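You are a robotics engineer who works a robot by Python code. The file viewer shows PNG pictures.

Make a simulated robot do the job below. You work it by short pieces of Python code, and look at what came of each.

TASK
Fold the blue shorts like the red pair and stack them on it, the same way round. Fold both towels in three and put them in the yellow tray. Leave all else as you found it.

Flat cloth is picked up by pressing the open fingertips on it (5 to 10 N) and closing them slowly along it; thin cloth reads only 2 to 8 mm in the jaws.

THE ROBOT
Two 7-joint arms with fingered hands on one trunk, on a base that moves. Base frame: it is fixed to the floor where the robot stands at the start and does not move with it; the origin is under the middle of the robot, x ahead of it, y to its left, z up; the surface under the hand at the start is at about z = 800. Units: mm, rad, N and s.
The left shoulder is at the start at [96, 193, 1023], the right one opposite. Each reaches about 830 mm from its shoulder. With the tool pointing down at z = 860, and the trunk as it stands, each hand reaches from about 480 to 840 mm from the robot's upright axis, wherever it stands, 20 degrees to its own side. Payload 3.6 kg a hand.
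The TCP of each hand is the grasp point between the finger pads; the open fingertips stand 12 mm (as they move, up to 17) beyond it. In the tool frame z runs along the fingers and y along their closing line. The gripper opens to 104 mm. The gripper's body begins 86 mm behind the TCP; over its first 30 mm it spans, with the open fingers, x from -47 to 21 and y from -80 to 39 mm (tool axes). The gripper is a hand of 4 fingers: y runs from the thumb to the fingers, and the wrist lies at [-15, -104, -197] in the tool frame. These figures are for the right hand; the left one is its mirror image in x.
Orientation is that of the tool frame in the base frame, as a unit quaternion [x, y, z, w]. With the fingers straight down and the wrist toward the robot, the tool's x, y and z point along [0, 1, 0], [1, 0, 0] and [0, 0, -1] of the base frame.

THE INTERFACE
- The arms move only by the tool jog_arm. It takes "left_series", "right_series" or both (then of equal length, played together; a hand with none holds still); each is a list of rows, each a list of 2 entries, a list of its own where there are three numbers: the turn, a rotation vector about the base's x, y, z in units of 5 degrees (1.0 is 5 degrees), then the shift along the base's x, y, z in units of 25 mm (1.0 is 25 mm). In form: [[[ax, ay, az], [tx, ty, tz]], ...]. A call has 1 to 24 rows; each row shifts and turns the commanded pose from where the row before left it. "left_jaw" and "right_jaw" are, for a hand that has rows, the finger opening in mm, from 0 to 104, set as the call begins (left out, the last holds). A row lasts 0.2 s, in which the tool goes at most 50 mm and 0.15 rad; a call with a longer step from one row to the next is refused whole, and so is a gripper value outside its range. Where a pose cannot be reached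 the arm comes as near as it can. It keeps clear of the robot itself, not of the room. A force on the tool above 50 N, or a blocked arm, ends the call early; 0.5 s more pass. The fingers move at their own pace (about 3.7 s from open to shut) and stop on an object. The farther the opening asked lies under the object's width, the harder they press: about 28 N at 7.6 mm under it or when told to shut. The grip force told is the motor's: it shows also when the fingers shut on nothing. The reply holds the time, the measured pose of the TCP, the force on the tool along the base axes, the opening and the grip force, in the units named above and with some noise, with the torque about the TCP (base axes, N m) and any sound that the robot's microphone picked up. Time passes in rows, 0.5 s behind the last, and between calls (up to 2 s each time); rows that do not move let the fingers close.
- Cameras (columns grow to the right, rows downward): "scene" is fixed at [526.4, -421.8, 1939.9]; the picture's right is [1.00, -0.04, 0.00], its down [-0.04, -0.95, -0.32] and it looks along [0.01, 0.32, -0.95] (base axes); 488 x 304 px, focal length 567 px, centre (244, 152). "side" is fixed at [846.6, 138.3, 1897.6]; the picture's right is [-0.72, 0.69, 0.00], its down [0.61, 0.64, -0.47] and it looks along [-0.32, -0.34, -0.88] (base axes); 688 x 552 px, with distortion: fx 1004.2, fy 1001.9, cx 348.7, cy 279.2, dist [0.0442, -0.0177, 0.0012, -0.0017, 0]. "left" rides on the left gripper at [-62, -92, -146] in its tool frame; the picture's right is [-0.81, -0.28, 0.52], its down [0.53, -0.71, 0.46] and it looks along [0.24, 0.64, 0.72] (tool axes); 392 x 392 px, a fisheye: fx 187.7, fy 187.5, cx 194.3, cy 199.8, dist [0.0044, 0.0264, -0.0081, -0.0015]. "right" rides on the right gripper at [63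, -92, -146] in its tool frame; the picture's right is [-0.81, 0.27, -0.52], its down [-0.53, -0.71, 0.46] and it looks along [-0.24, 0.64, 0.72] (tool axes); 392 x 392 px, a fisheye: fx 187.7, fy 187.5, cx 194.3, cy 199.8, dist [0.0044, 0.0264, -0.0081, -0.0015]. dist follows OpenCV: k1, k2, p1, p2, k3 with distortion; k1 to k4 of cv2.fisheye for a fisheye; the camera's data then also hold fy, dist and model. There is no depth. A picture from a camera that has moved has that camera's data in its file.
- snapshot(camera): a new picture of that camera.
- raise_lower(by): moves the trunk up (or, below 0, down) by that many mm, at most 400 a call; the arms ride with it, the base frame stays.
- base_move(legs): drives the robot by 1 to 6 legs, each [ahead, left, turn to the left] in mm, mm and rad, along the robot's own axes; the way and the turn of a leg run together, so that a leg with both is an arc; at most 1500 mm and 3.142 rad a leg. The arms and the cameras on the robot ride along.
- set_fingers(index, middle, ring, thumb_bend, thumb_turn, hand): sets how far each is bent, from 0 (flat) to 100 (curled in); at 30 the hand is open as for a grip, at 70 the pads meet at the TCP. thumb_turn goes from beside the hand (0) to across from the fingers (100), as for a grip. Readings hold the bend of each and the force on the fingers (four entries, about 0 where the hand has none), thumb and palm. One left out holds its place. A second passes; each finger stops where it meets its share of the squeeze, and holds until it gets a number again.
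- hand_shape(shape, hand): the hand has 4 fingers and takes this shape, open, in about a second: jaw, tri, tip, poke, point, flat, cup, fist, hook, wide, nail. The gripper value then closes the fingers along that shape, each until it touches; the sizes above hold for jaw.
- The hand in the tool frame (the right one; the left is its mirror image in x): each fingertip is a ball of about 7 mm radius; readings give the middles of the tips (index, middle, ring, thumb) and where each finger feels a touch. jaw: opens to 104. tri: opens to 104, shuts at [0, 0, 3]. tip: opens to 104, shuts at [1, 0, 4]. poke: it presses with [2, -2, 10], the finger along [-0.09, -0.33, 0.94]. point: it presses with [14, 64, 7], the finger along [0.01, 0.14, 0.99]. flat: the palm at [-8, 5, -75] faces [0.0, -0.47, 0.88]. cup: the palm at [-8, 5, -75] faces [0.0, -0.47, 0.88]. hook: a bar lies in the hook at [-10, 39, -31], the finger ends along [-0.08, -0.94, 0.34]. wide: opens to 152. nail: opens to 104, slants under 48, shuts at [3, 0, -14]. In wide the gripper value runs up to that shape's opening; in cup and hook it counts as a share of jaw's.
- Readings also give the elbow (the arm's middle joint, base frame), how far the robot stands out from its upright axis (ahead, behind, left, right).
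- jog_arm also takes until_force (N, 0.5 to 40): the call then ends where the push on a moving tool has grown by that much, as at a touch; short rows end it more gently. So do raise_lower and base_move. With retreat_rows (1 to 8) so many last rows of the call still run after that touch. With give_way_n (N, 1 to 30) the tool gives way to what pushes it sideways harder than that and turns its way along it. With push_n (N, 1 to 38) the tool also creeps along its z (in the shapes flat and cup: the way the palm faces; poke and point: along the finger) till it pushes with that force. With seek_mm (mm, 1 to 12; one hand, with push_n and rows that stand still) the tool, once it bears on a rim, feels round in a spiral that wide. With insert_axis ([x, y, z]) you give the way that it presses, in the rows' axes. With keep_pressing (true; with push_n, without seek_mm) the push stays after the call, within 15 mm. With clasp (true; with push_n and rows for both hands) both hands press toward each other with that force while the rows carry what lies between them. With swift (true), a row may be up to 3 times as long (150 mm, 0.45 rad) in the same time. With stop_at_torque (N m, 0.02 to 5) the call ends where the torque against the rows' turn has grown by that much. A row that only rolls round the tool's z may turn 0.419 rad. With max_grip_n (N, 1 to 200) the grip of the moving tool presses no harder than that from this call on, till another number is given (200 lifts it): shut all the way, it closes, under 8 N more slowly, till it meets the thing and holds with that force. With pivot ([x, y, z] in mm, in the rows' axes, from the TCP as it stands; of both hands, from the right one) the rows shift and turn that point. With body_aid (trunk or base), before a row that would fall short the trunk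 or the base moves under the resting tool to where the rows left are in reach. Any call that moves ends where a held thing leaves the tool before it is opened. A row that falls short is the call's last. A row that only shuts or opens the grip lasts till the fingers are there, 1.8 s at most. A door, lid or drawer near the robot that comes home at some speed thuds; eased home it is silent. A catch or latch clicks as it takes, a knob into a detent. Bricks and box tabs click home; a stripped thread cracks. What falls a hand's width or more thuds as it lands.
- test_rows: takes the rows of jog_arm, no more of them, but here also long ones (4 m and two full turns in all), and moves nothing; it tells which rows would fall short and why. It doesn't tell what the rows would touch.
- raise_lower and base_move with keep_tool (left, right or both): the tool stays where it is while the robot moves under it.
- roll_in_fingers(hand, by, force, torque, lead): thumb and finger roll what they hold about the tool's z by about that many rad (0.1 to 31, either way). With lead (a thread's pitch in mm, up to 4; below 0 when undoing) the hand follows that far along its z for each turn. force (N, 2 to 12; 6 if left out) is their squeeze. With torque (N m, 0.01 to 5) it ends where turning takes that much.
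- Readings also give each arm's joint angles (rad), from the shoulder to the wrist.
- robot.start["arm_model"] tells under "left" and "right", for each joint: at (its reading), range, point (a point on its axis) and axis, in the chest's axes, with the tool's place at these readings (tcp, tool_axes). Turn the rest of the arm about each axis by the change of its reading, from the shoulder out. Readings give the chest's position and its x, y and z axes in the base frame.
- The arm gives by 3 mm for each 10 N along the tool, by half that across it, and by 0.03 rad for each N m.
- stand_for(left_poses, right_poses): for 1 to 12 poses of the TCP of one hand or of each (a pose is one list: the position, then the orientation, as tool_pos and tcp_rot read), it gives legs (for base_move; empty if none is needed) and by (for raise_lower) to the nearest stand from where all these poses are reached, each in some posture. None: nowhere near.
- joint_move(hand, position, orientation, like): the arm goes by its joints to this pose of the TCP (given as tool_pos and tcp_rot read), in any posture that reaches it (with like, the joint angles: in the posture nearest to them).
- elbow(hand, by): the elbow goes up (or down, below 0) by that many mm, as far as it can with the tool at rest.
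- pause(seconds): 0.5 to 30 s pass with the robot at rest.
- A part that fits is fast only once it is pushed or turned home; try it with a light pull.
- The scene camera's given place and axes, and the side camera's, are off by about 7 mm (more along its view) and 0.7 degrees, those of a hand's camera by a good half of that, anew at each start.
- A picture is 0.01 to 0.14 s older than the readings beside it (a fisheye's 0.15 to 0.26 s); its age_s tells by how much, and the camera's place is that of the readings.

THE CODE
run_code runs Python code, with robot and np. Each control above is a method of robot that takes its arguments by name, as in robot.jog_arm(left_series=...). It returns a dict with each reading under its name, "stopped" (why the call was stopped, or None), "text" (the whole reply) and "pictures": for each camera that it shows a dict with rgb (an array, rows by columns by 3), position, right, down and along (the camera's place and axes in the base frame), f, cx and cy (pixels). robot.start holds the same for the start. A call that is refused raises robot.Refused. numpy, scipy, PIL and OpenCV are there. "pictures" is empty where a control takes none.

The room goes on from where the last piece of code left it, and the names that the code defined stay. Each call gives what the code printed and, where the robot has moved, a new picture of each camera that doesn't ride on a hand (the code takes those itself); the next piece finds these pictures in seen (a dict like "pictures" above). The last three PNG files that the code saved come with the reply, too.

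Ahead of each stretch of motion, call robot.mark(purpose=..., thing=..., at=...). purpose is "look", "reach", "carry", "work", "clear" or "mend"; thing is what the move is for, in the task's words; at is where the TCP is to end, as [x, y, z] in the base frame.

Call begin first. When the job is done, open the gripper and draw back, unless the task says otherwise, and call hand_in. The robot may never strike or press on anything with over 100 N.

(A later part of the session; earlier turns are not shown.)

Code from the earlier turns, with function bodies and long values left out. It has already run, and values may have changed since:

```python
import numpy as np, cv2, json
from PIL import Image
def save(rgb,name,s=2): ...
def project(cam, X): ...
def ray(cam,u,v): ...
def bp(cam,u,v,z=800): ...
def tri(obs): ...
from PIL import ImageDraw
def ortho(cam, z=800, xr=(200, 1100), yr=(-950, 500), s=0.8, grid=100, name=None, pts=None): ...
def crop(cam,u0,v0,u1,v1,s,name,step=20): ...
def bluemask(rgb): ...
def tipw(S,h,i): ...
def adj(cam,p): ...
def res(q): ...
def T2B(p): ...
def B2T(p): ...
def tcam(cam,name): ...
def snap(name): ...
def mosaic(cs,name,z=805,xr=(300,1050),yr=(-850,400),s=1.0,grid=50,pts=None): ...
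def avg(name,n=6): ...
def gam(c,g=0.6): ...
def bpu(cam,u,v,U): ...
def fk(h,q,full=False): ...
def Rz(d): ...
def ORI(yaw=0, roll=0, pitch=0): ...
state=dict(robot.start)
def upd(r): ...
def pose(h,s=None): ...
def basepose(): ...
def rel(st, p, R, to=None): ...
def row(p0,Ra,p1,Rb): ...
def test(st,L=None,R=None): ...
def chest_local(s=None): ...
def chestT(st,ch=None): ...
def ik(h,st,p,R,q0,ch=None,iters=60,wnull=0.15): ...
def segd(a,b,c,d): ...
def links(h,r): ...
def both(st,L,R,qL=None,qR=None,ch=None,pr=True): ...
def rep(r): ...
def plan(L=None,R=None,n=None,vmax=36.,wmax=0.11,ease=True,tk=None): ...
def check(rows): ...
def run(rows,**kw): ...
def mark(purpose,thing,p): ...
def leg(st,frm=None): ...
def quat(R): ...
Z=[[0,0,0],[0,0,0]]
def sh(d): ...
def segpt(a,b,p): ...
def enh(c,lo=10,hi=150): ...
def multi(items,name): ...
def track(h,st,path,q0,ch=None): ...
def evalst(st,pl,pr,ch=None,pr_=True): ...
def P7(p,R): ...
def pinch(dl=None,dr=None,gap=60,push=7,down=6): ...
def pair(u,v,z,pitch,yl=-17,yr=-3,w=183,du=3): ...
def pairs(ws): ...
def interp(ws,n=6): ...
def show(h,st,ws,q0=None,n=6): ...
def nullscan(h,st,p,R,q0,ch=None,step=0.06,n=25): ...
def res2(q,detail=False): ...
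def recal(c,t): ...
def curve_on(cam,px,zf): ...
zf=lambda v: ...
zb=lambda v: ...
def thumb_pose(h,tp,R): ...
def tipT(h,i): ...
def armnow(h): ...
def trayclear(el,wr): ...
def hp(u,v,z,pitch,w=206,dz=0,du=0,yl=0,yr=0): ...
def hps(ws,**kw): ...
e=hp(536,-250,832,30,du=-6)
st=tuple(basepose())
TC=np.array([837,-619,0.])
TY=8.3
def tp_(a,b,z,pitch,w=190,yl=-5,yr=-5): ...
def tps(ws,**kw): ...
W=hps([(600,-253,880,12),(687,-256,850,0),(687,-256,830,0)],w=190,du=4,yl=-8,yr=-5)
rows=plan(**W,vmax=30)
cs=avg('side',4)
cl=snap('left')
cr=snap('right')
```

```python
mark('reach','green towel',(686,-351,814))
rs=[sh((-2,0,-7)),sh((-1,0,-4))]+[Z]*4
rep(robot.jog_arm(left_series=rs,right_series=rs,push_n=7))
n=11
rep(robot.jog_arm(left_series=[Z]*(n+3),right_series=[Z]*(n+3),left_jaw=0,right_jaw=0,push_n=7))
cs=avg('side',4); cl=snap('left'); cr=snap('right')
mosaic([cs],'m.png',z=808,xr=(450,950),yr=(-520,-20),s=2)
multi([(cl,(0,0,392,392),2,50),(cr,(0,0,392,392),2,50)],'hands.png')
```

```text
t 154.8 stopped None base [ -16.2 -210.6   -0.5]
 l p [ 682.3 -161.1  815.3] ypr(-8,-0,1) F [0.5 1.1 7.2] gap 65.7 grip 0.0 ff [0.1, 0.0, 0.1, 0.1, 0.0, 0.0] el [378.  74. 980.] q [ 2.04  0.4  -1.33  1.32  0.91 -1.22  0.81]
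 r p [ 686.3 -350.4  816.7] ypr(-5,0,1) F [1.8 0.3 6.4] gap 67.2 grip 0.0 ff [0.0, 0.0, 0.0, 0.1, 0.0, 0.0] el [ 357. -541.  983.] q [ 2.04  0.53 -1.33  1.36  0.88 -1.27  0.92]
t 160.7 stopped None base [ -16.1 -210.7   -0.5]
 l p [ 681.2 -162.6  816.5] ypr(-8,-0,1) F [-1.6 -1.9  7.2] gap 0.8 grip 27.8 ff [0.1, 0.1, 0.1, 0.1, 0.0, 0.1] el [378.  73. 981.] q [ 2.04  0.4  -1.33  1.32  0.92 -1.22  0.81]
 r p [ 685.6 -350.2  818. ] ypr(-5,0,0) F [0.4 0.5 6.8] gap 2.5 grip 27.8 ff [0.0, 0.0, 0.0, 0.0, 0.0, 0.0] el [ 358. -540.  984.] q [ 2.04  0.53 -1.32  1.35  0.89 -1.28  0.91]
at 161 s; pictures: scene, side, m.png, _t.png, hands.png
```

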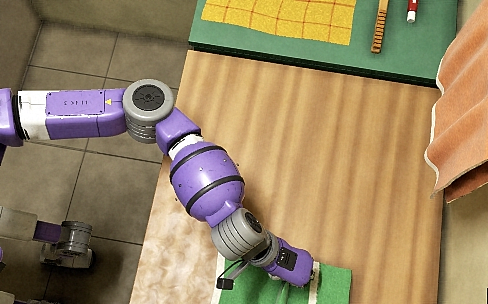

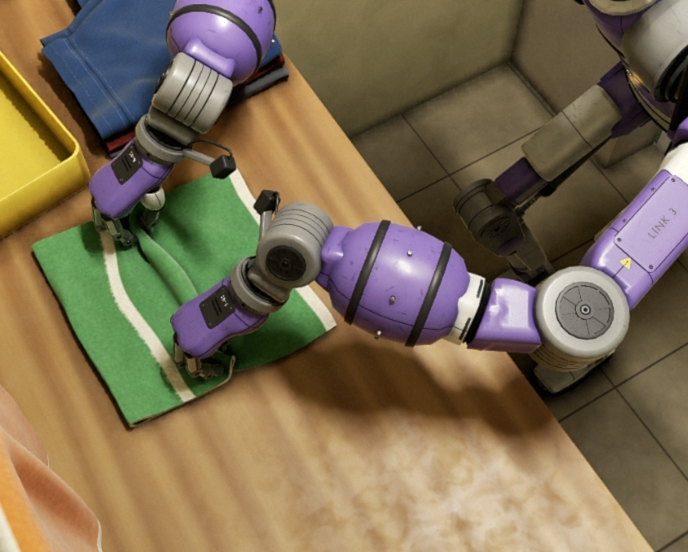

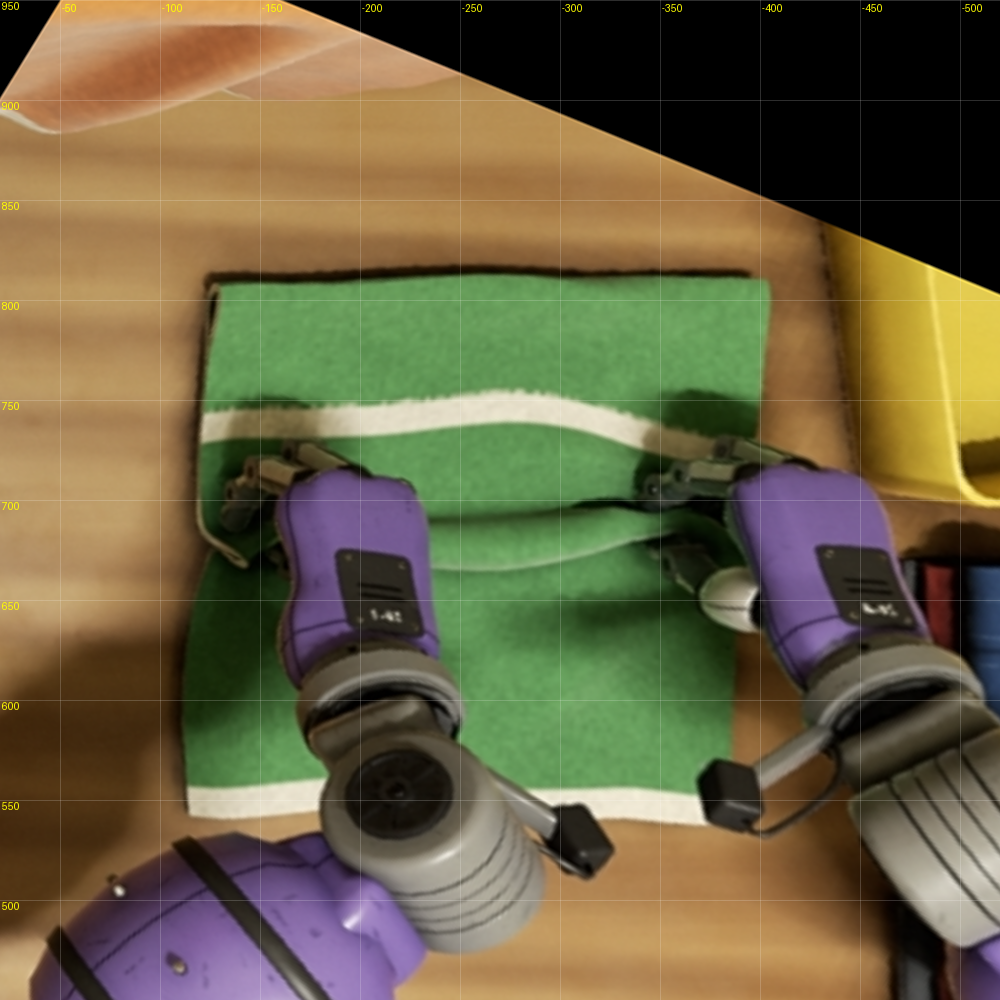

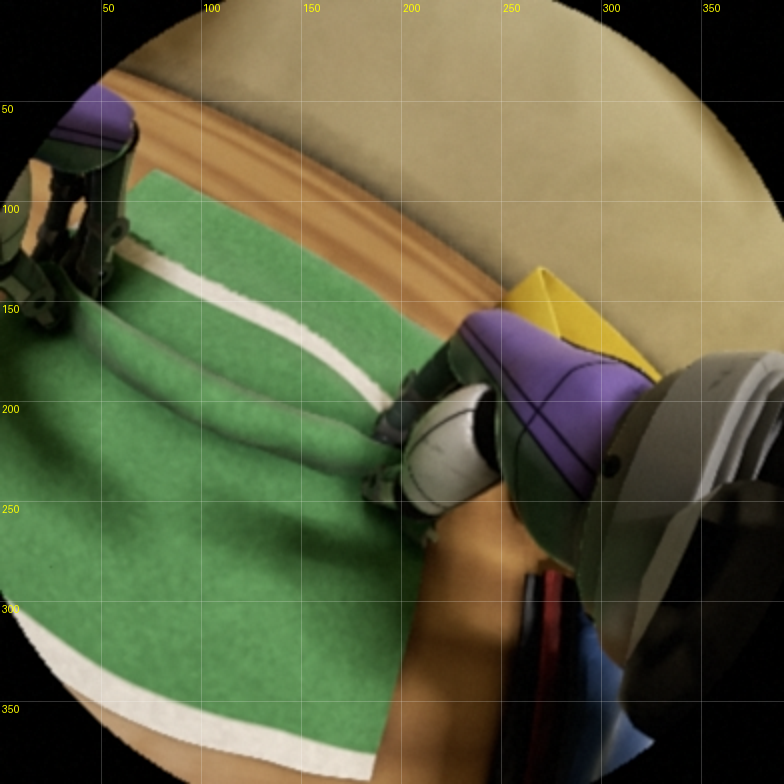

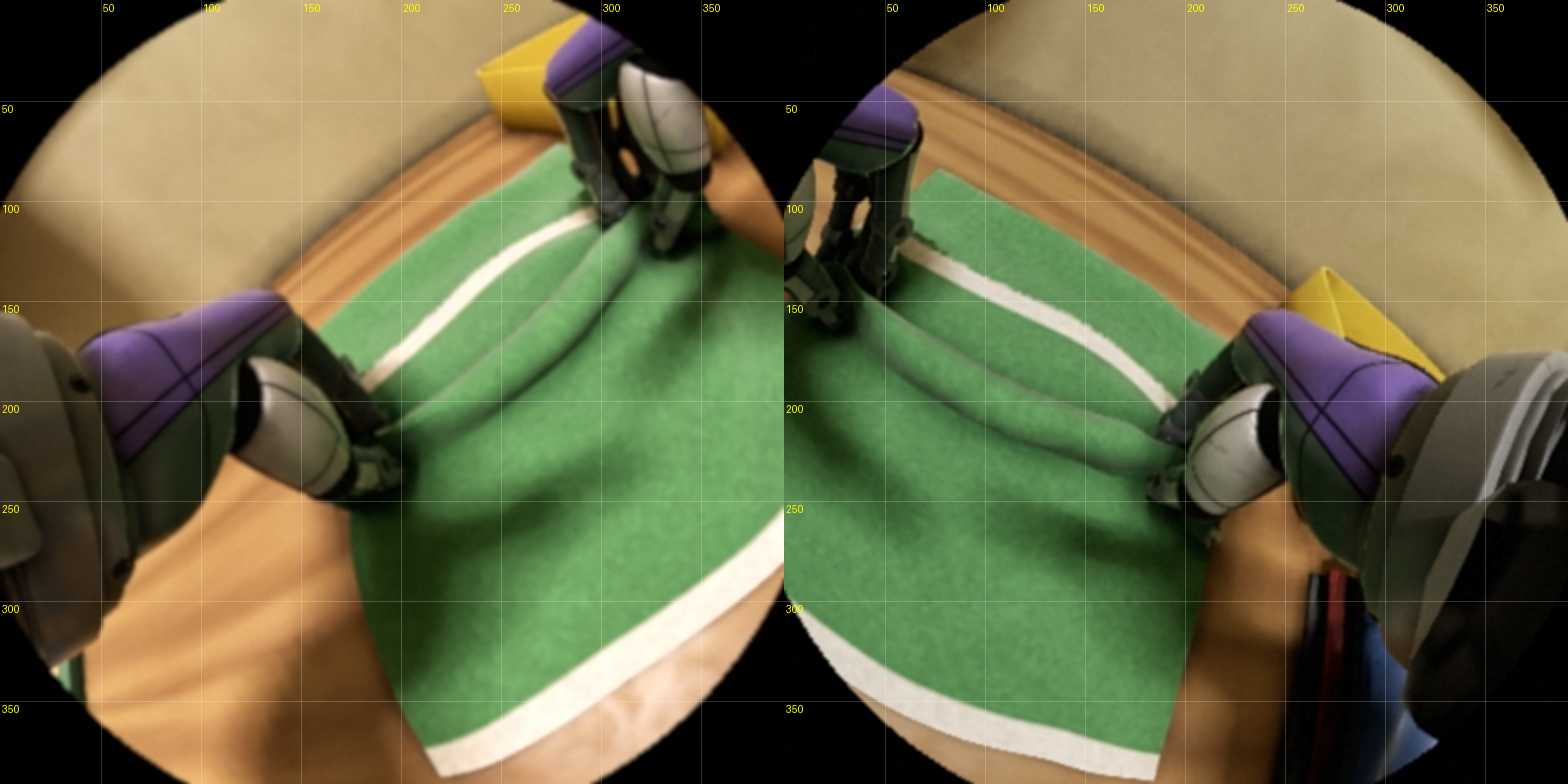

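```python
mark('carry','green towel',(686,-351,1030))
W=hps([(684,-256,860,0),(684,-256,1030,12)],w=190,du=4,yl=-8,yr=-5)
rows=plan(**W,vmax=18)
if check(rows): run(rows)
cs=avg('side',4); cl=snap('left'); cr=snap('right')
crop(cs,40,60,340,420,3,'a.png',20)
multi([(cl,(0,0,392,392),2,50),(cr,(0,0,392,392),2,50)],'hands.png')
```

```text
rows 15 ok
t 164.2 stopped None base [ -16.1 -210.7   -0.5]
 l p [ 681.8 -160.3 1025.6] ypr(-8,-0,11) F [ 0.4 -3.1 -1.2] gap 0.0 grip 27.9 ff [0.0, 0.0, 0.0, 0.0, 0.0, 0.0] el [ 377.   74. 1072.] q [ 2.33  0.4  -1.18  1.35  0.98 -1.42  0.75]
 r p [ 686.2 -350.7 1025.2] ypr(-5,-0,11) F [ 0.3  3.  -0.2] gap 2.1 grip 27.9 ff [0.0, 0.0, 0.0, 0.0, 0.1, 0.0] el [ 359. -537. 1074.] q [ 2.34  0.51 -1.21  1.38  0.94 -1.48  0.85]
at 164 s; pictures: scene, side, a.png, _t.png, hands.png
```

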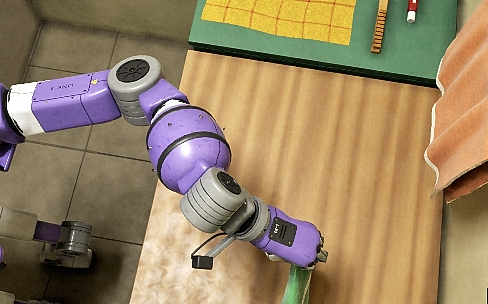

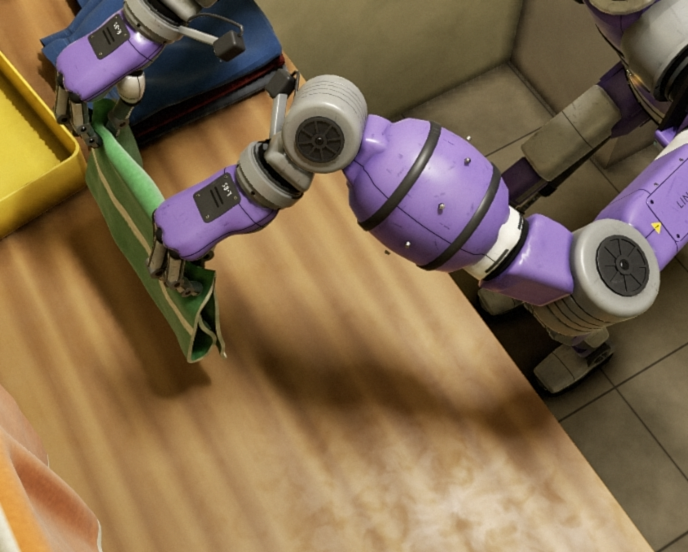

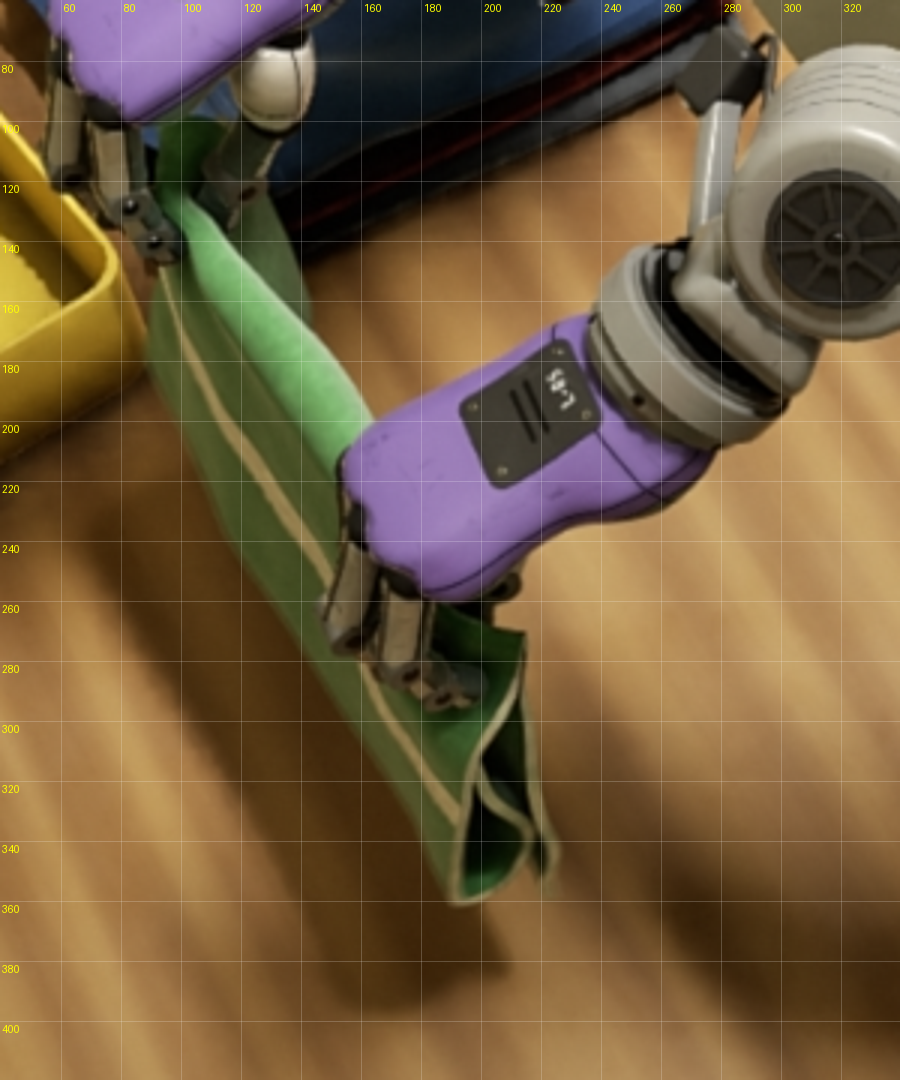

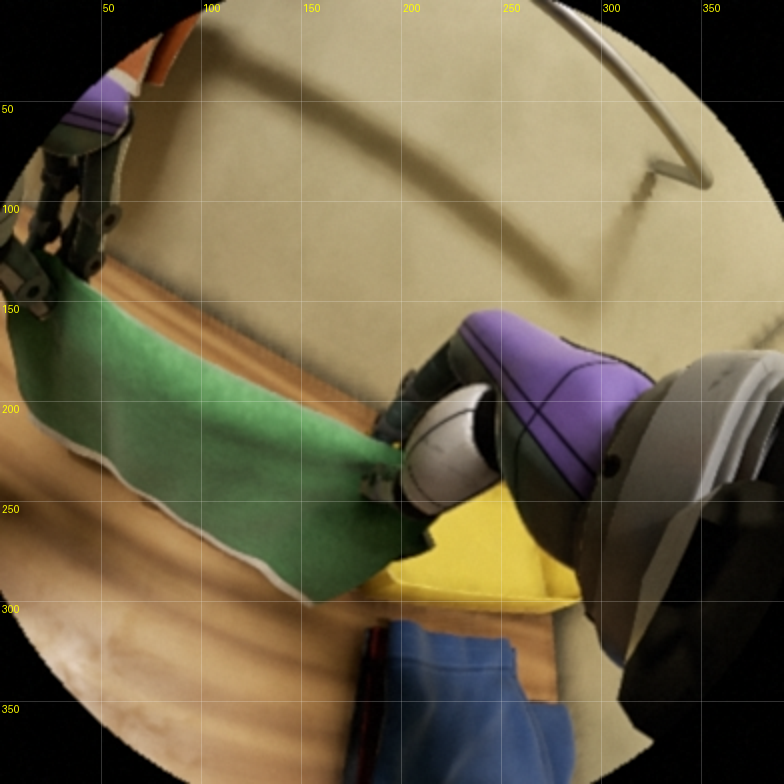

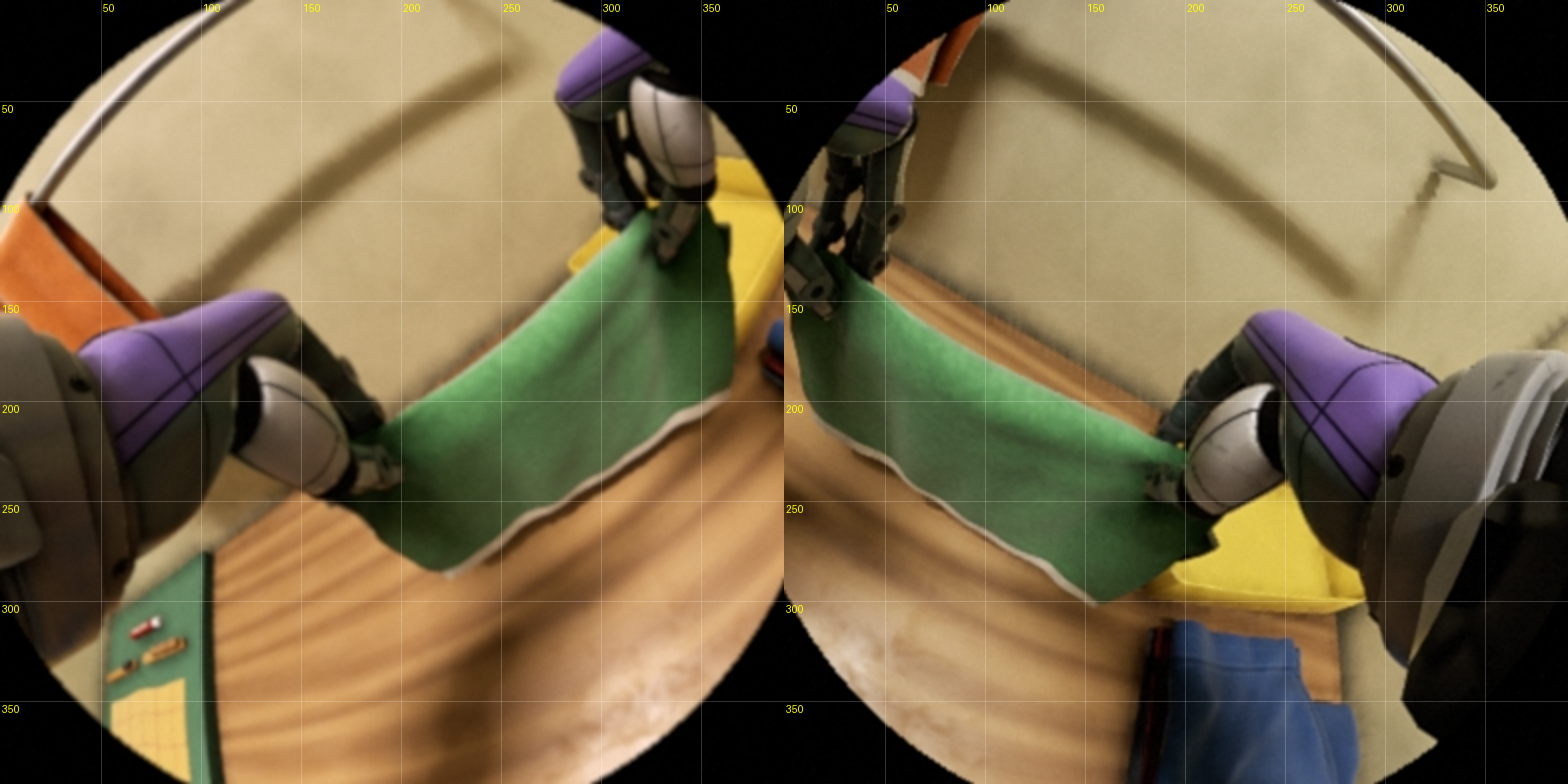

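```python
print(tri([(cl,364,197),(cr,155,301)]),tri([(cl,224,287),(cs,222,357)]))
print([ (k,v) for k,v in state.items() if 'stand' in k or 'out' in k or 'extent' in k])
print(list(state.keys()))
for yl,yr in ((-4,0),):
  T=tps([(60,10,1045,25),(78,10,960,25),(-50,10,835,3)],yl=yl,yr=yr)
  for s in [(200,-290,-15),(200,-250,-15),(200,-250,-20),(180,-250,-15),(180,-250,-10),(180,-230,-15),(180,-270,-10),(170,-280,-10),(160,-290,-10),(160,-290,-5),(190,-220,-20),(190,-211,-15),(190,-211,-10)]:
    i,a,b=evalst(s,interp(T['L'],4),interp(T['R'],4),pr_=False)
    print(s,{k:(float(v) if np.isscalar(v) else v) for k,v in i.items()},'reach',[int(max(np.linalg.norm(r['wr']-r['sh']) for r in x)) for x in (a,b)],'Lel',a[-1]['el'].round(),'Rel',b[-1]['el'].round())
```

```text
(array([ 652.6, -382.4,  878.9]), array([1., 1.])) (array([ 686.3, -119.1,  875.8]), array([0.3, 0.3]))
[('stands out', [750.0, 290.0, 360.0, 400.0]), ("left joints allow a turn about the tool's z of", [1.222, -1.396]), ("right joints allow a turn about the tool's z of", [1.396, -1.396])]
['stopped', 'text', 'time', 'left_tool_pos', 'left_tcp_rot', 'left_wrist_force', 'left_torque', 'left_finger_gap', 'left_finger_force', 'left_shape', 'left_bend', 'left_finger forces', 'left_fingertips', 'left_joint angles', 'left_elbow', 'right_tool_pos', 'right_tcp_rot', 'right_wrist_force', 'right_torque', 'right_finger_gap', 'right_finger_force', 'right_shape', 'right_bend', 'right_finger forces', 'right_fingertips', 'right_joint angles', 'right_elbow', 'trunk travel left (down, up)', 'robot x, y, heading', 'stands out', 'chest position', 'chest axes', 'pictures', 'arm_model', "left joints allow a turn about the tool's z of", "right joints allow a turn about the tool's z of", 'left_mean force', 'right_mean force']
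(200, -290, -15) {'err': 0.0, 'mL': 0.43, 'mR': 0.76, 'd': 77.0, 'elR': -763.0, 'wL': [498.0, -83.0, 1026.0], 'wR': [581.0, -295.0, 1026.0]} reach [523, 550] Lel [ 645. -210. 1025.] Rel [ 405. -763.  966.]
(200, -250, -15) {'err': 0.0, 'mL': 0.35, 'mR': 0.74, 'd': 77.0, 'elR': -725.0, 'wL': [508.0, -122.0, 1026.0], 'wR': [592.0, -334.0, 1026.0]} reach [550, 566] Lel [ 631. -211. 1019.] Rel [ 402. -725.  968.]
(200, -250, -20) {'err': 0.0, 'mL': 0.42, 'mR': 0.69, 'd': 77.0, 'elR': -716.0, 'wL': [517.0, -77.0, 1026.0], 'wR': [619.0, -281.0, 1026.0]} reach [532, 581] Lel [ 650. -210. 1025.] Rel [ 402. -716.  967.]
(180, -250, -15) {'err': 0.0, 'mL': 0.32, 'mR': 0.66, 'd': 77.0, 'elR': -712.0, 'wL': [527.0, -117.0, 1026.0], 'wR': [611.0, -328.0, 1026.0]} reach [564, 584] Lel [ 609. -215. 1011.] Rel [ 402. -712.  969.]
(180, -250, -10) {'err': 0.0, 'mL': 0.14, 'mR': 0.74, 'd': 77.0, 'elR': -721.0, 'wL': [515.0, -162.0, 1026.0], 'wR': [580.0, -380.0, 1026.0]} reach [582, 570] Lel [ 587. -219. 1014.] Rel [ 401. -721.  971.]
(180, -230, -15) {'err': 0.0, 'mL': 0.22, 'mR': 0.52, 'd': 77.0, 'elR': -692.0, 'wL': [532.0, -136.0, 1026.0], 'wR': [616.0, -348.0, 1026.0]} reach [578, 592] Lel [ 599. -217. 1011.] Rel [ 403. -692.  971.]
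(180, -270, -10) {'err': 0.0, 'mL': 0.24, 'mR': 0.75, 'd': 77.0, 'elR': -740.0, 'wL': [512.0, -143.0, 1026.0], 'wR': [577.0, -361.0, 1026.0]} reach [568, 561] Lel [ 597. -217. 1012.] Rel [ 402. -740.  970.]
(170, -280, -10) {'err': 0.0, 'mL': 0.26, 'mR': 0.74, 'd': 77.0, 'elR': -743.0, 'wL': [520.0, -131.0, 1026.0], 'wR': [585.0, -349.0, 1026.0]} reach [569, 566] Lel [ 590. -219. 1009.] Rel [ 402. -743.  969.]
(160, -290, -10) {'err': 0.0, 'mL': 0.28, 'mR': 0.73, 'd': 77.0, 'elR': -746.0, 'wL': [528.0, -119.0, 1026.0], 'wR': [593.0, -338.0, 1026.0]} reach [570, 571] Lel [ 583. -221. 1006.] Rel [ 402. -746.  968.]
(160, -290, -5) {'err': 0.0, 'mL': 0.1, 'mR': 0.76, 'd': 77.0, 'elR': -753.0, 'wL': [515.0, -165.0, 1026.0], 'wR': [561.0, -388.0, 1026.0]} reach [588, 558] Lel [ 561. -227. 1012.] Rel [ 402. -753.  973.]
(190, -220, -20) {'err': 1.6, 'mL': 0.37, 'mR': 0.12, 'd': 77.0, 'elR': -678.0, 'wL': [536.0, -102.0, 1026.0], 'wR': [638.0, -306.0, 1026.0]} reach [560, 602] Lel [ 626. -212. 1014.] Rel [ 405. -678.  973.]
(190, -211, -15) {'err': 0.0, 'mL': 0.15, 'mR': 0.52, 'd': 77.0, 'elR': -679.0, 'wL': [528.0, -157.0, 1026.0], 'wR': [611.0, -369.0, 1026.0]} reach [585, 593] Lel [ 598. -217. 1014.] Rel [ 405. -679.  971.]
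(190, -211, -10) {'err': 101.6, 'mL': 0.0, 'mR': 0.71, 'd': 77.0, 'elR': -687.0, 'wL': [512.0, -202.0, 1026.0], 'wR': [577.0, -421.0, 1026.0]} reach [601, 580] Lel [ 570. -224. 1019.] Rel [ 403. -687.  973.]
at 164 s; pictures: none, as the robot has not moved
```

```python
crop(cs,420,130,660,420,3,'a.png',20)
for px in [(480,305),(536,380),(455,205),(475,240)]:
    print(px,[bp(cs,*px,z).round() for z in (30,100,200)])
print(robot.start['stands out'] if 'stands out' in robot.start else None)
```

```text
(480, 305) [array([  83., -307.,   30.]), array([ 109., -284.,  100.]), array([ 148., -250.,  200.])]
(536, 380) [array([  82., -112.,   30.]), array([109., -96., 100.]), array([147., -73., 200.])]
(455, 205) [array([ -10., -535.,   30.]), array([  21., -503.,  100.]), array([  64., -458.,  200.])]
(475, 240) [array([   3., -440.,   30.]), array([  33., -412.,  100.]), array([  75., -371.,  200.])]
[650.0, 290.0, 420.0, 480.0]
at 164 s; pictures: a.png
```

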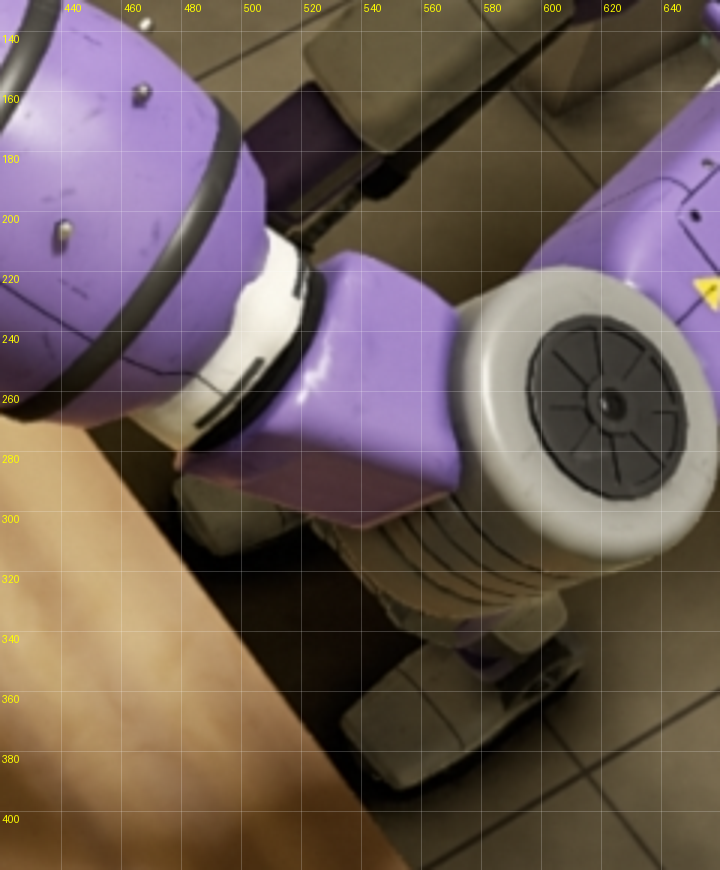

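```python
mark('carry','green towel',(897,-694,1050))
W=hps([(686,-256,1064,20)],w=187,du=4,yl=-8,yr=-5)
rows=plan(**W,vmax=18)
if check(rows): run(rows)
ST=(195,-255,-17)
rep(robot.base_move(legs=[leg(ST)]))
T=tps([(62,8,1045,25)],w=187,yl=-3,yr=1)
rows=plan(**T,vmax=22)
T2=tps([(62,8,1045,25),(78,8,960,25),(-50,8,835,3)],w=187,yl=-3,yr=1)
print(test(tuple(basepose()),T2['L'],T2['R']).split('\n')[0])
for h,k in (('left','L'),('right','R')): show(h,tuple(basepose()),[pose(h)]+T2[k])
cl=snap('left'); cr=snap('right')
multi([(cl,(0,0,392,392),2,50),(cr,(0,0,392,392),2,50)],'hands.png')
```

```text
rows 3 ok
t 165.4 stopped None base [ -16.2 -210.6   -0.5]
 l p [ 684.2 -161.9 1064.4] ypr(-8,0,20) F [ 0.1 -0.9 -1.4] gap 0.0 grip 28.2 ff [0.1, 0.0, 0.0, 0.0, 0.1, 0.1] el [ 372.   84. 1082.] q [ 2.37  0.43 -1.18  1.43  0.91 -1.37  0.81]
 r p [ 688.1 -350.2 1064.6] ypr(-5,0,20) F [0.7 0.8 0.3] gap 2.1 grip 28.0 ff [0.1, 0.1, 0.1, 0.0, 0.0, 0.0] el [ 353. -545. 1080.] q [ 2.37  0.54 -1.19  1.47  0.85 -1.45  0.9 ]
t 167.3 stopped None base [ 194.5 -255.6  -16.8]
 l p [ 883.7 -405.6 1063.6] ypr(-24,0,20) F [-0.1 -0.8 -1.5] gap 0.0 grip 28.2 ff [0.0, 0.1, 0.0, 0.0, 0.1, 0.0] el [ 653.  -82. 1082.] q [ 2.37  0.43 -1.18  1.44  0.91 -1.36  0.82]
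 r p [ 834.  -586.9 1063.6] ypr(-21,0,20) F [1.  0.3 0. ] gap 1.9 grip 27.8 ff [0.1, 0.0, 0.0, 0.0, 0.1, 0.0] el [ 458. -680. 1079.] q [ 2.37  0.54 -1.19  1.47  0.84 -1.45  0.9 ]
every row is in reach
  l [ 884. -510. 1045.] err 0 [ 2.39 -0.03 -1.29  1.03  0.56 -1.52  1.17] m 0.37 j2 el [ 627. -223. 1088.] wr [ 707. -485. 1180.]
  l [ 900. -507.  960.] err 0 [ 2.25  0.02 -1.37  1.1   0.47 -1.44  1.28] m 0.42 j2 el [ 638. -212. 1041.] wr [ 723. -483. 1095.]
  l [ 773. -526.  835.] err 0 [ 2.22  0.01 -1.57  1.3   0.88 -1.55  1.55] m 0.41 j2 el [ 636. -216. 1026.] wr [ 659. -505. 1026.]
   worst err 0, min|q6| 1.41
  r [ 911. -695. 1045.] err 0 [ 2.25  0.45 -0.87  0.78  1.16 -1.   -0.12] m 0.72 j1 el [ 477. -663. 1053.] wr [ 733. -713. 1179.]
  r [ 927. -692.  960.] err 0 [ 2.06  0.44 -0.8   0.82  1.08 -0.88 -0.13] m 0.79 j4 el [ 479. -662. 1001.] wr [ 749. -711. 1094.]
  r [ 800. -711.  835.] err 0 [ 1.84  0.73 -0.89  1.25  1.12 -1.18  0.05] m 0.83 j6 el [ 406. -720.  952.] wr [ 686. -728. 1026.]
   worst err 0, min|q6| 0.88
at 168 s; pictures: scene, side, _t.png, hands.png
```

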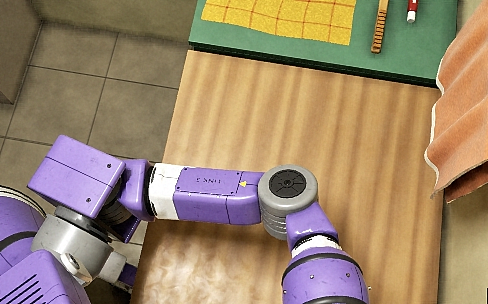

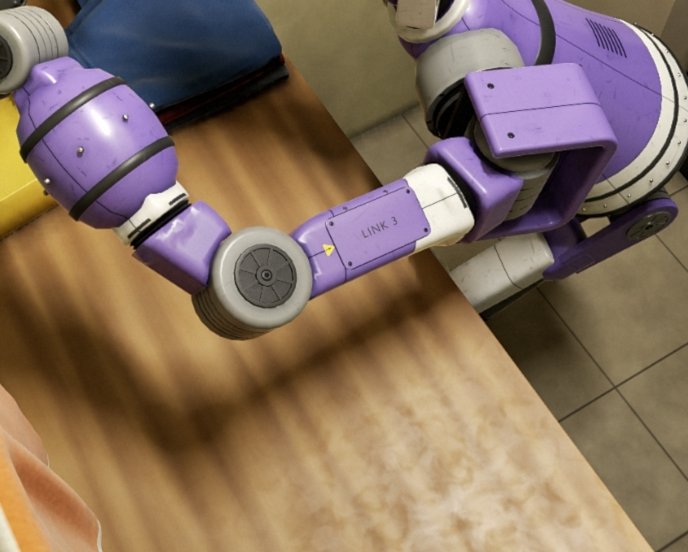

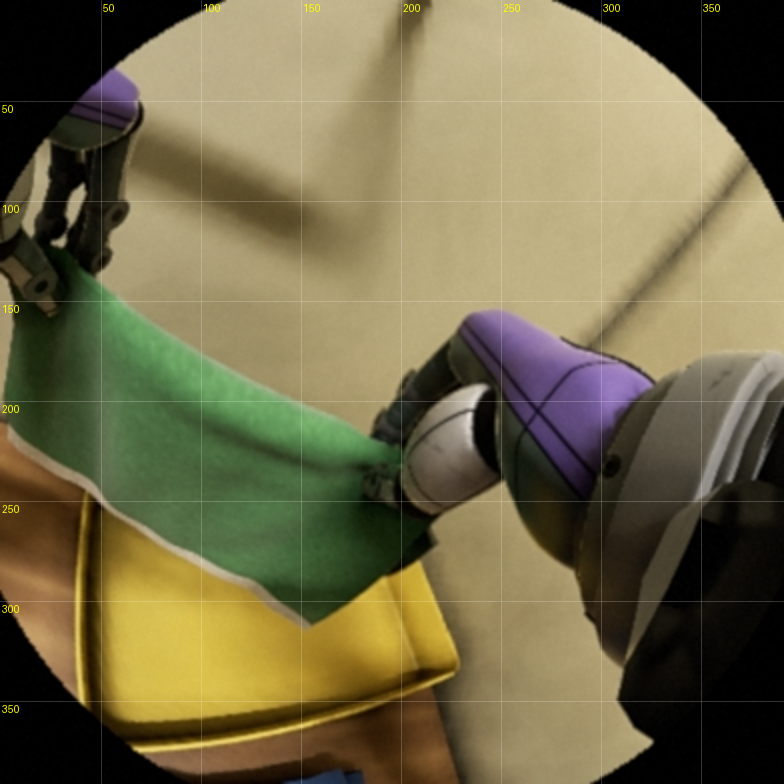

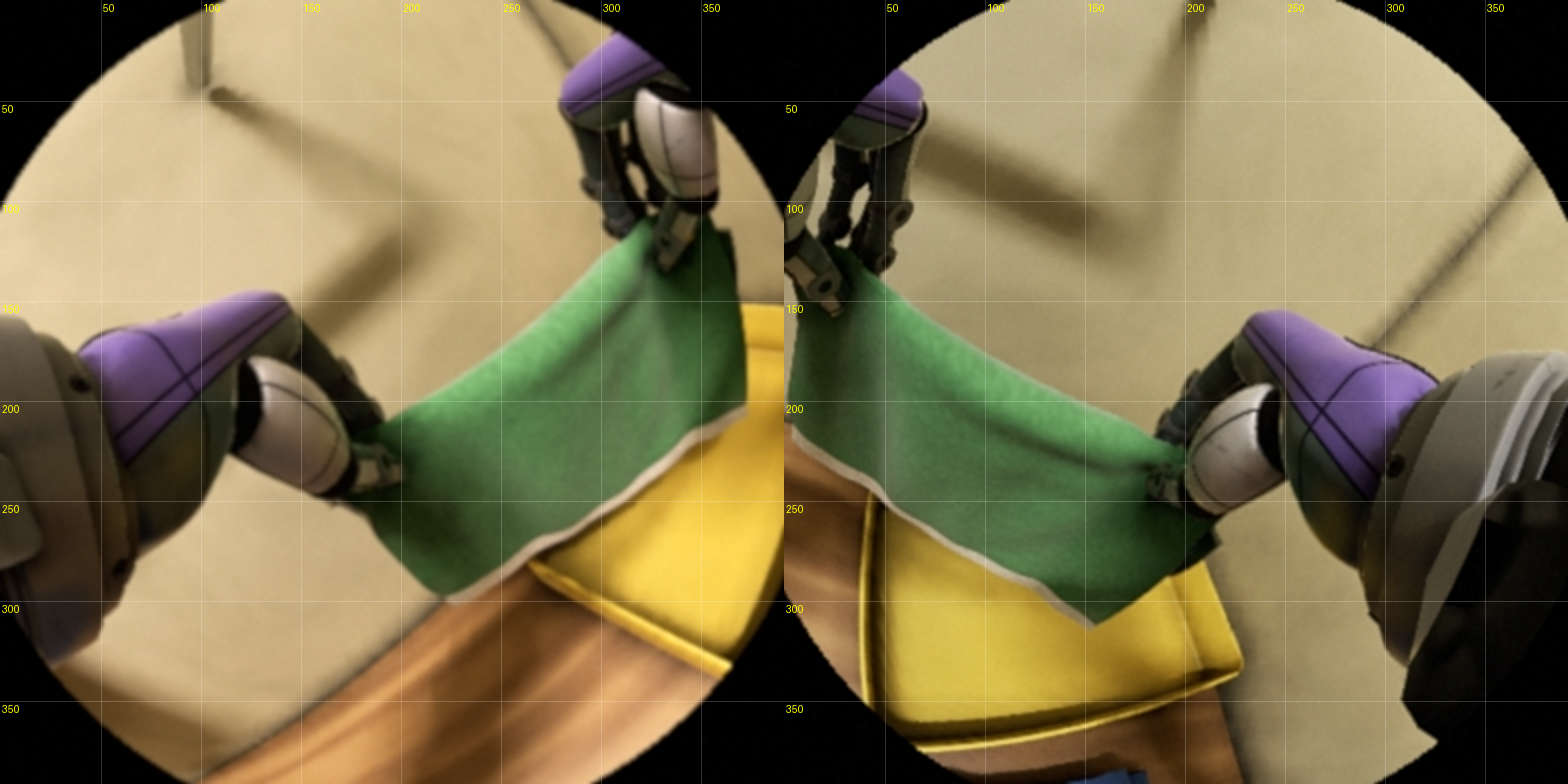

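```python
def overlay(cam,polys,name=None,s=3,box=(0,0,392,392)):
    crop(cam,*box,s,'/tmp/_o.png',0); im=Image.open('/tmp/_o.png').convert('RGB'); D=ImageDraw.Draw(im)
    for P,col in polys:
        P=np.array(P,float); Q=np.concatenate([np.linspace(P[i],P[(i+1)%len(P)],25) for i in range(len(P))])
        for q in project(cam,Q):
            x,y=(q[0]-box[0]+.5)*s,(q[1]-box[1]+.5)*s
            if q[0]>-1e3: D.ellipse([x-1.3,y-1.3,x+1.3,y+1.3],fill=col)
    return im
def trayrect(a,b,z): return [TC+Rz(TY)@np.array([sa*a,sb*b,0])+[0,0,z] for sa,sb in ((-1,1),(1,1),(1,-1),(-1,-1))]
pol=[(trayrect(110,177,871),(255,0,0)),(trayrect(102,170,807),(0,0,255))]
a=overlay(cl,pol,box=(192,120,392,392),s=3.5); b=overlay(cr,pol,box=(0,180,260,392),s=3.5)
I=Image.new('RGB',(a.width+b.width,max(a.height,b.height))); I.paste(a,(0,0)); I.paste(b,(a.width,0)); I.save('a.png')
```

```text
at 168 s; pictures: _o.png, a.png
```

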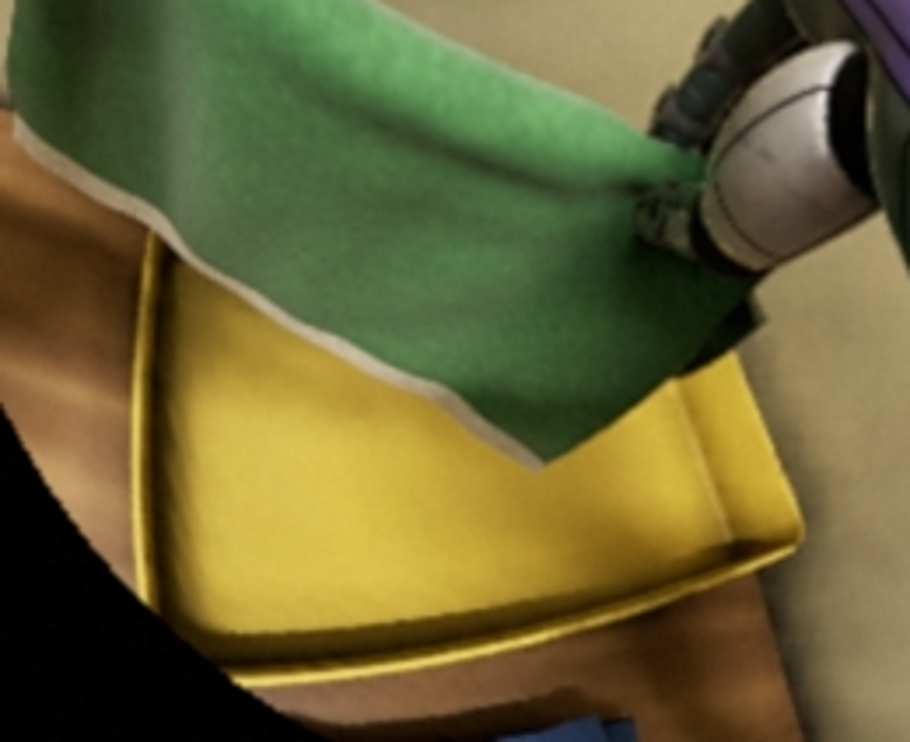

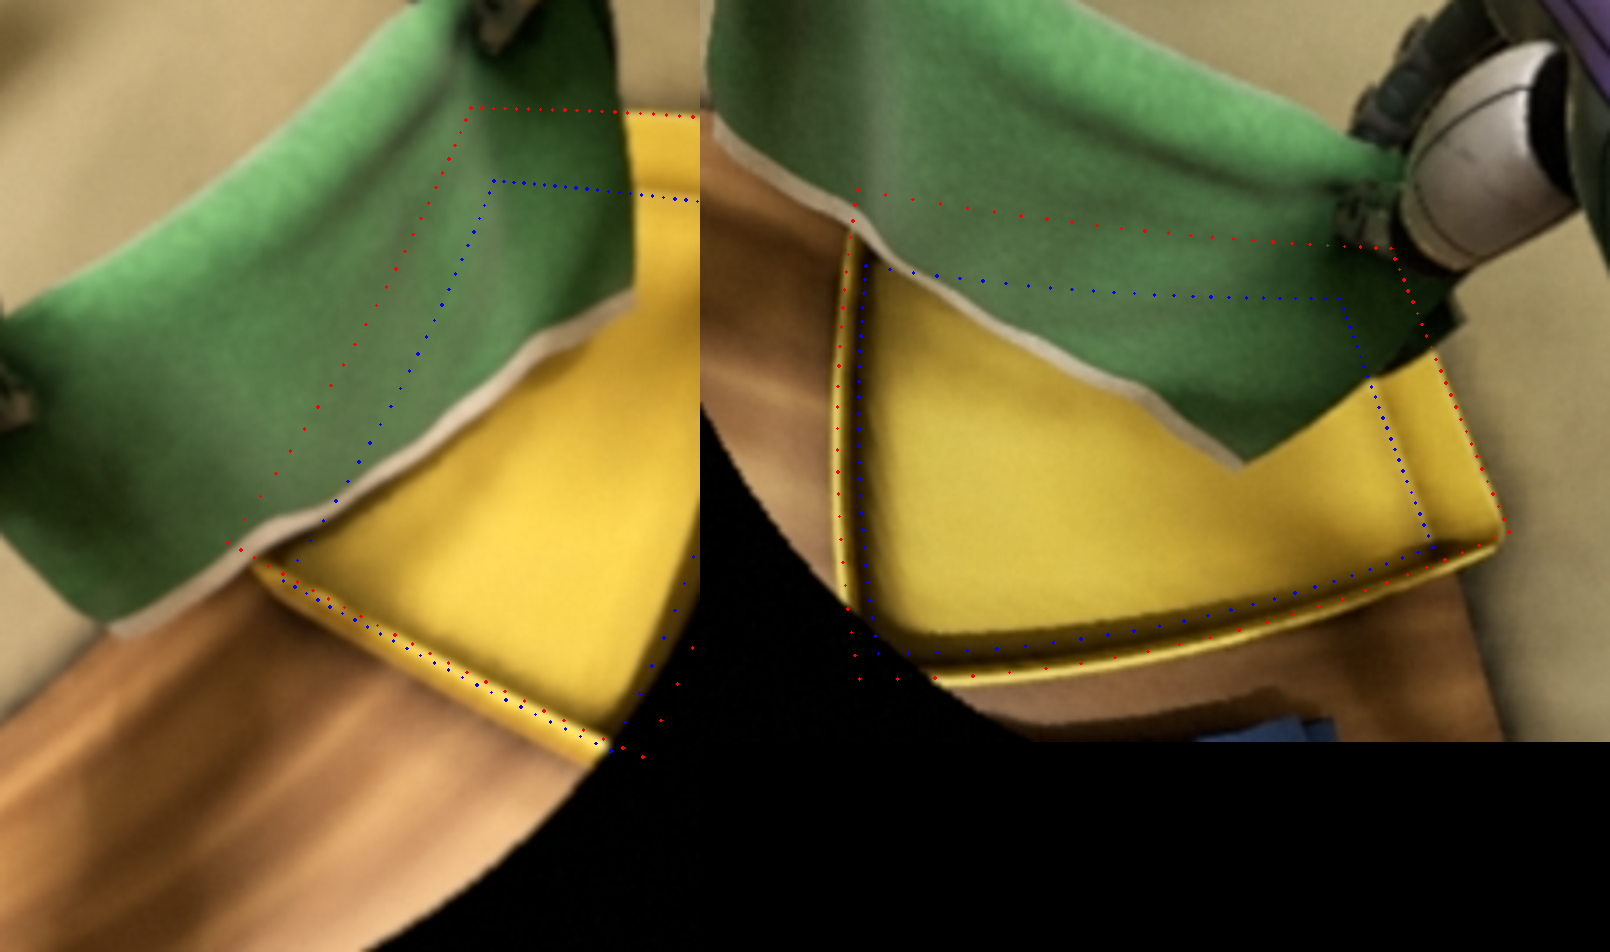

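```python
T=tps([(58,2,1048,25),(66,0,1000,25)],w=187,yl=-2,yr=2)
rows=plan(**T,vmax=20,wmax=0.07)
if check(rows): run(rows)
cl=snap('left'); cr=snap('right')
multi([(cl,(0,0,392,392),2,50),(cr,(0,0,392,392),2,50)],'hands.png')
def tray_ab(p): q=Rz(-TY)@(np.array(p,float)-TC); return q.round()
```

```text
rows 12 ok
t 172.3 stopped None base [ 195.1 -255.8  -16.8]
 l p [ 888.9 -517.2 1000.2] ypr(-2,-0,25) F [-0.1 -0.2 -1.2] gap 0.0 grip 27.9 ff [0.0, 0.1, 0.1, 0.0, 0.1, 0.0] el [ 628. -222. 1083.] q [ 2.4  -0.02 -1.48  1.04  0.64 -1.44  1.32]
 r p [ 915.6 -702.1 1000.3] ypr(2,-0,25) F [0.5 0.3 0.1] gap 1.9 grip 27.7 ff [0.0, 0.1, 0.0, 0.1, 0.0, 0.0] el [ 470. -674. 1038.] q [ 2.22  0.5  -1.02  0.8   1.3  -0.88 -0.14]
at 172 s; pictures: scene, side, _t.png, hands.png
```

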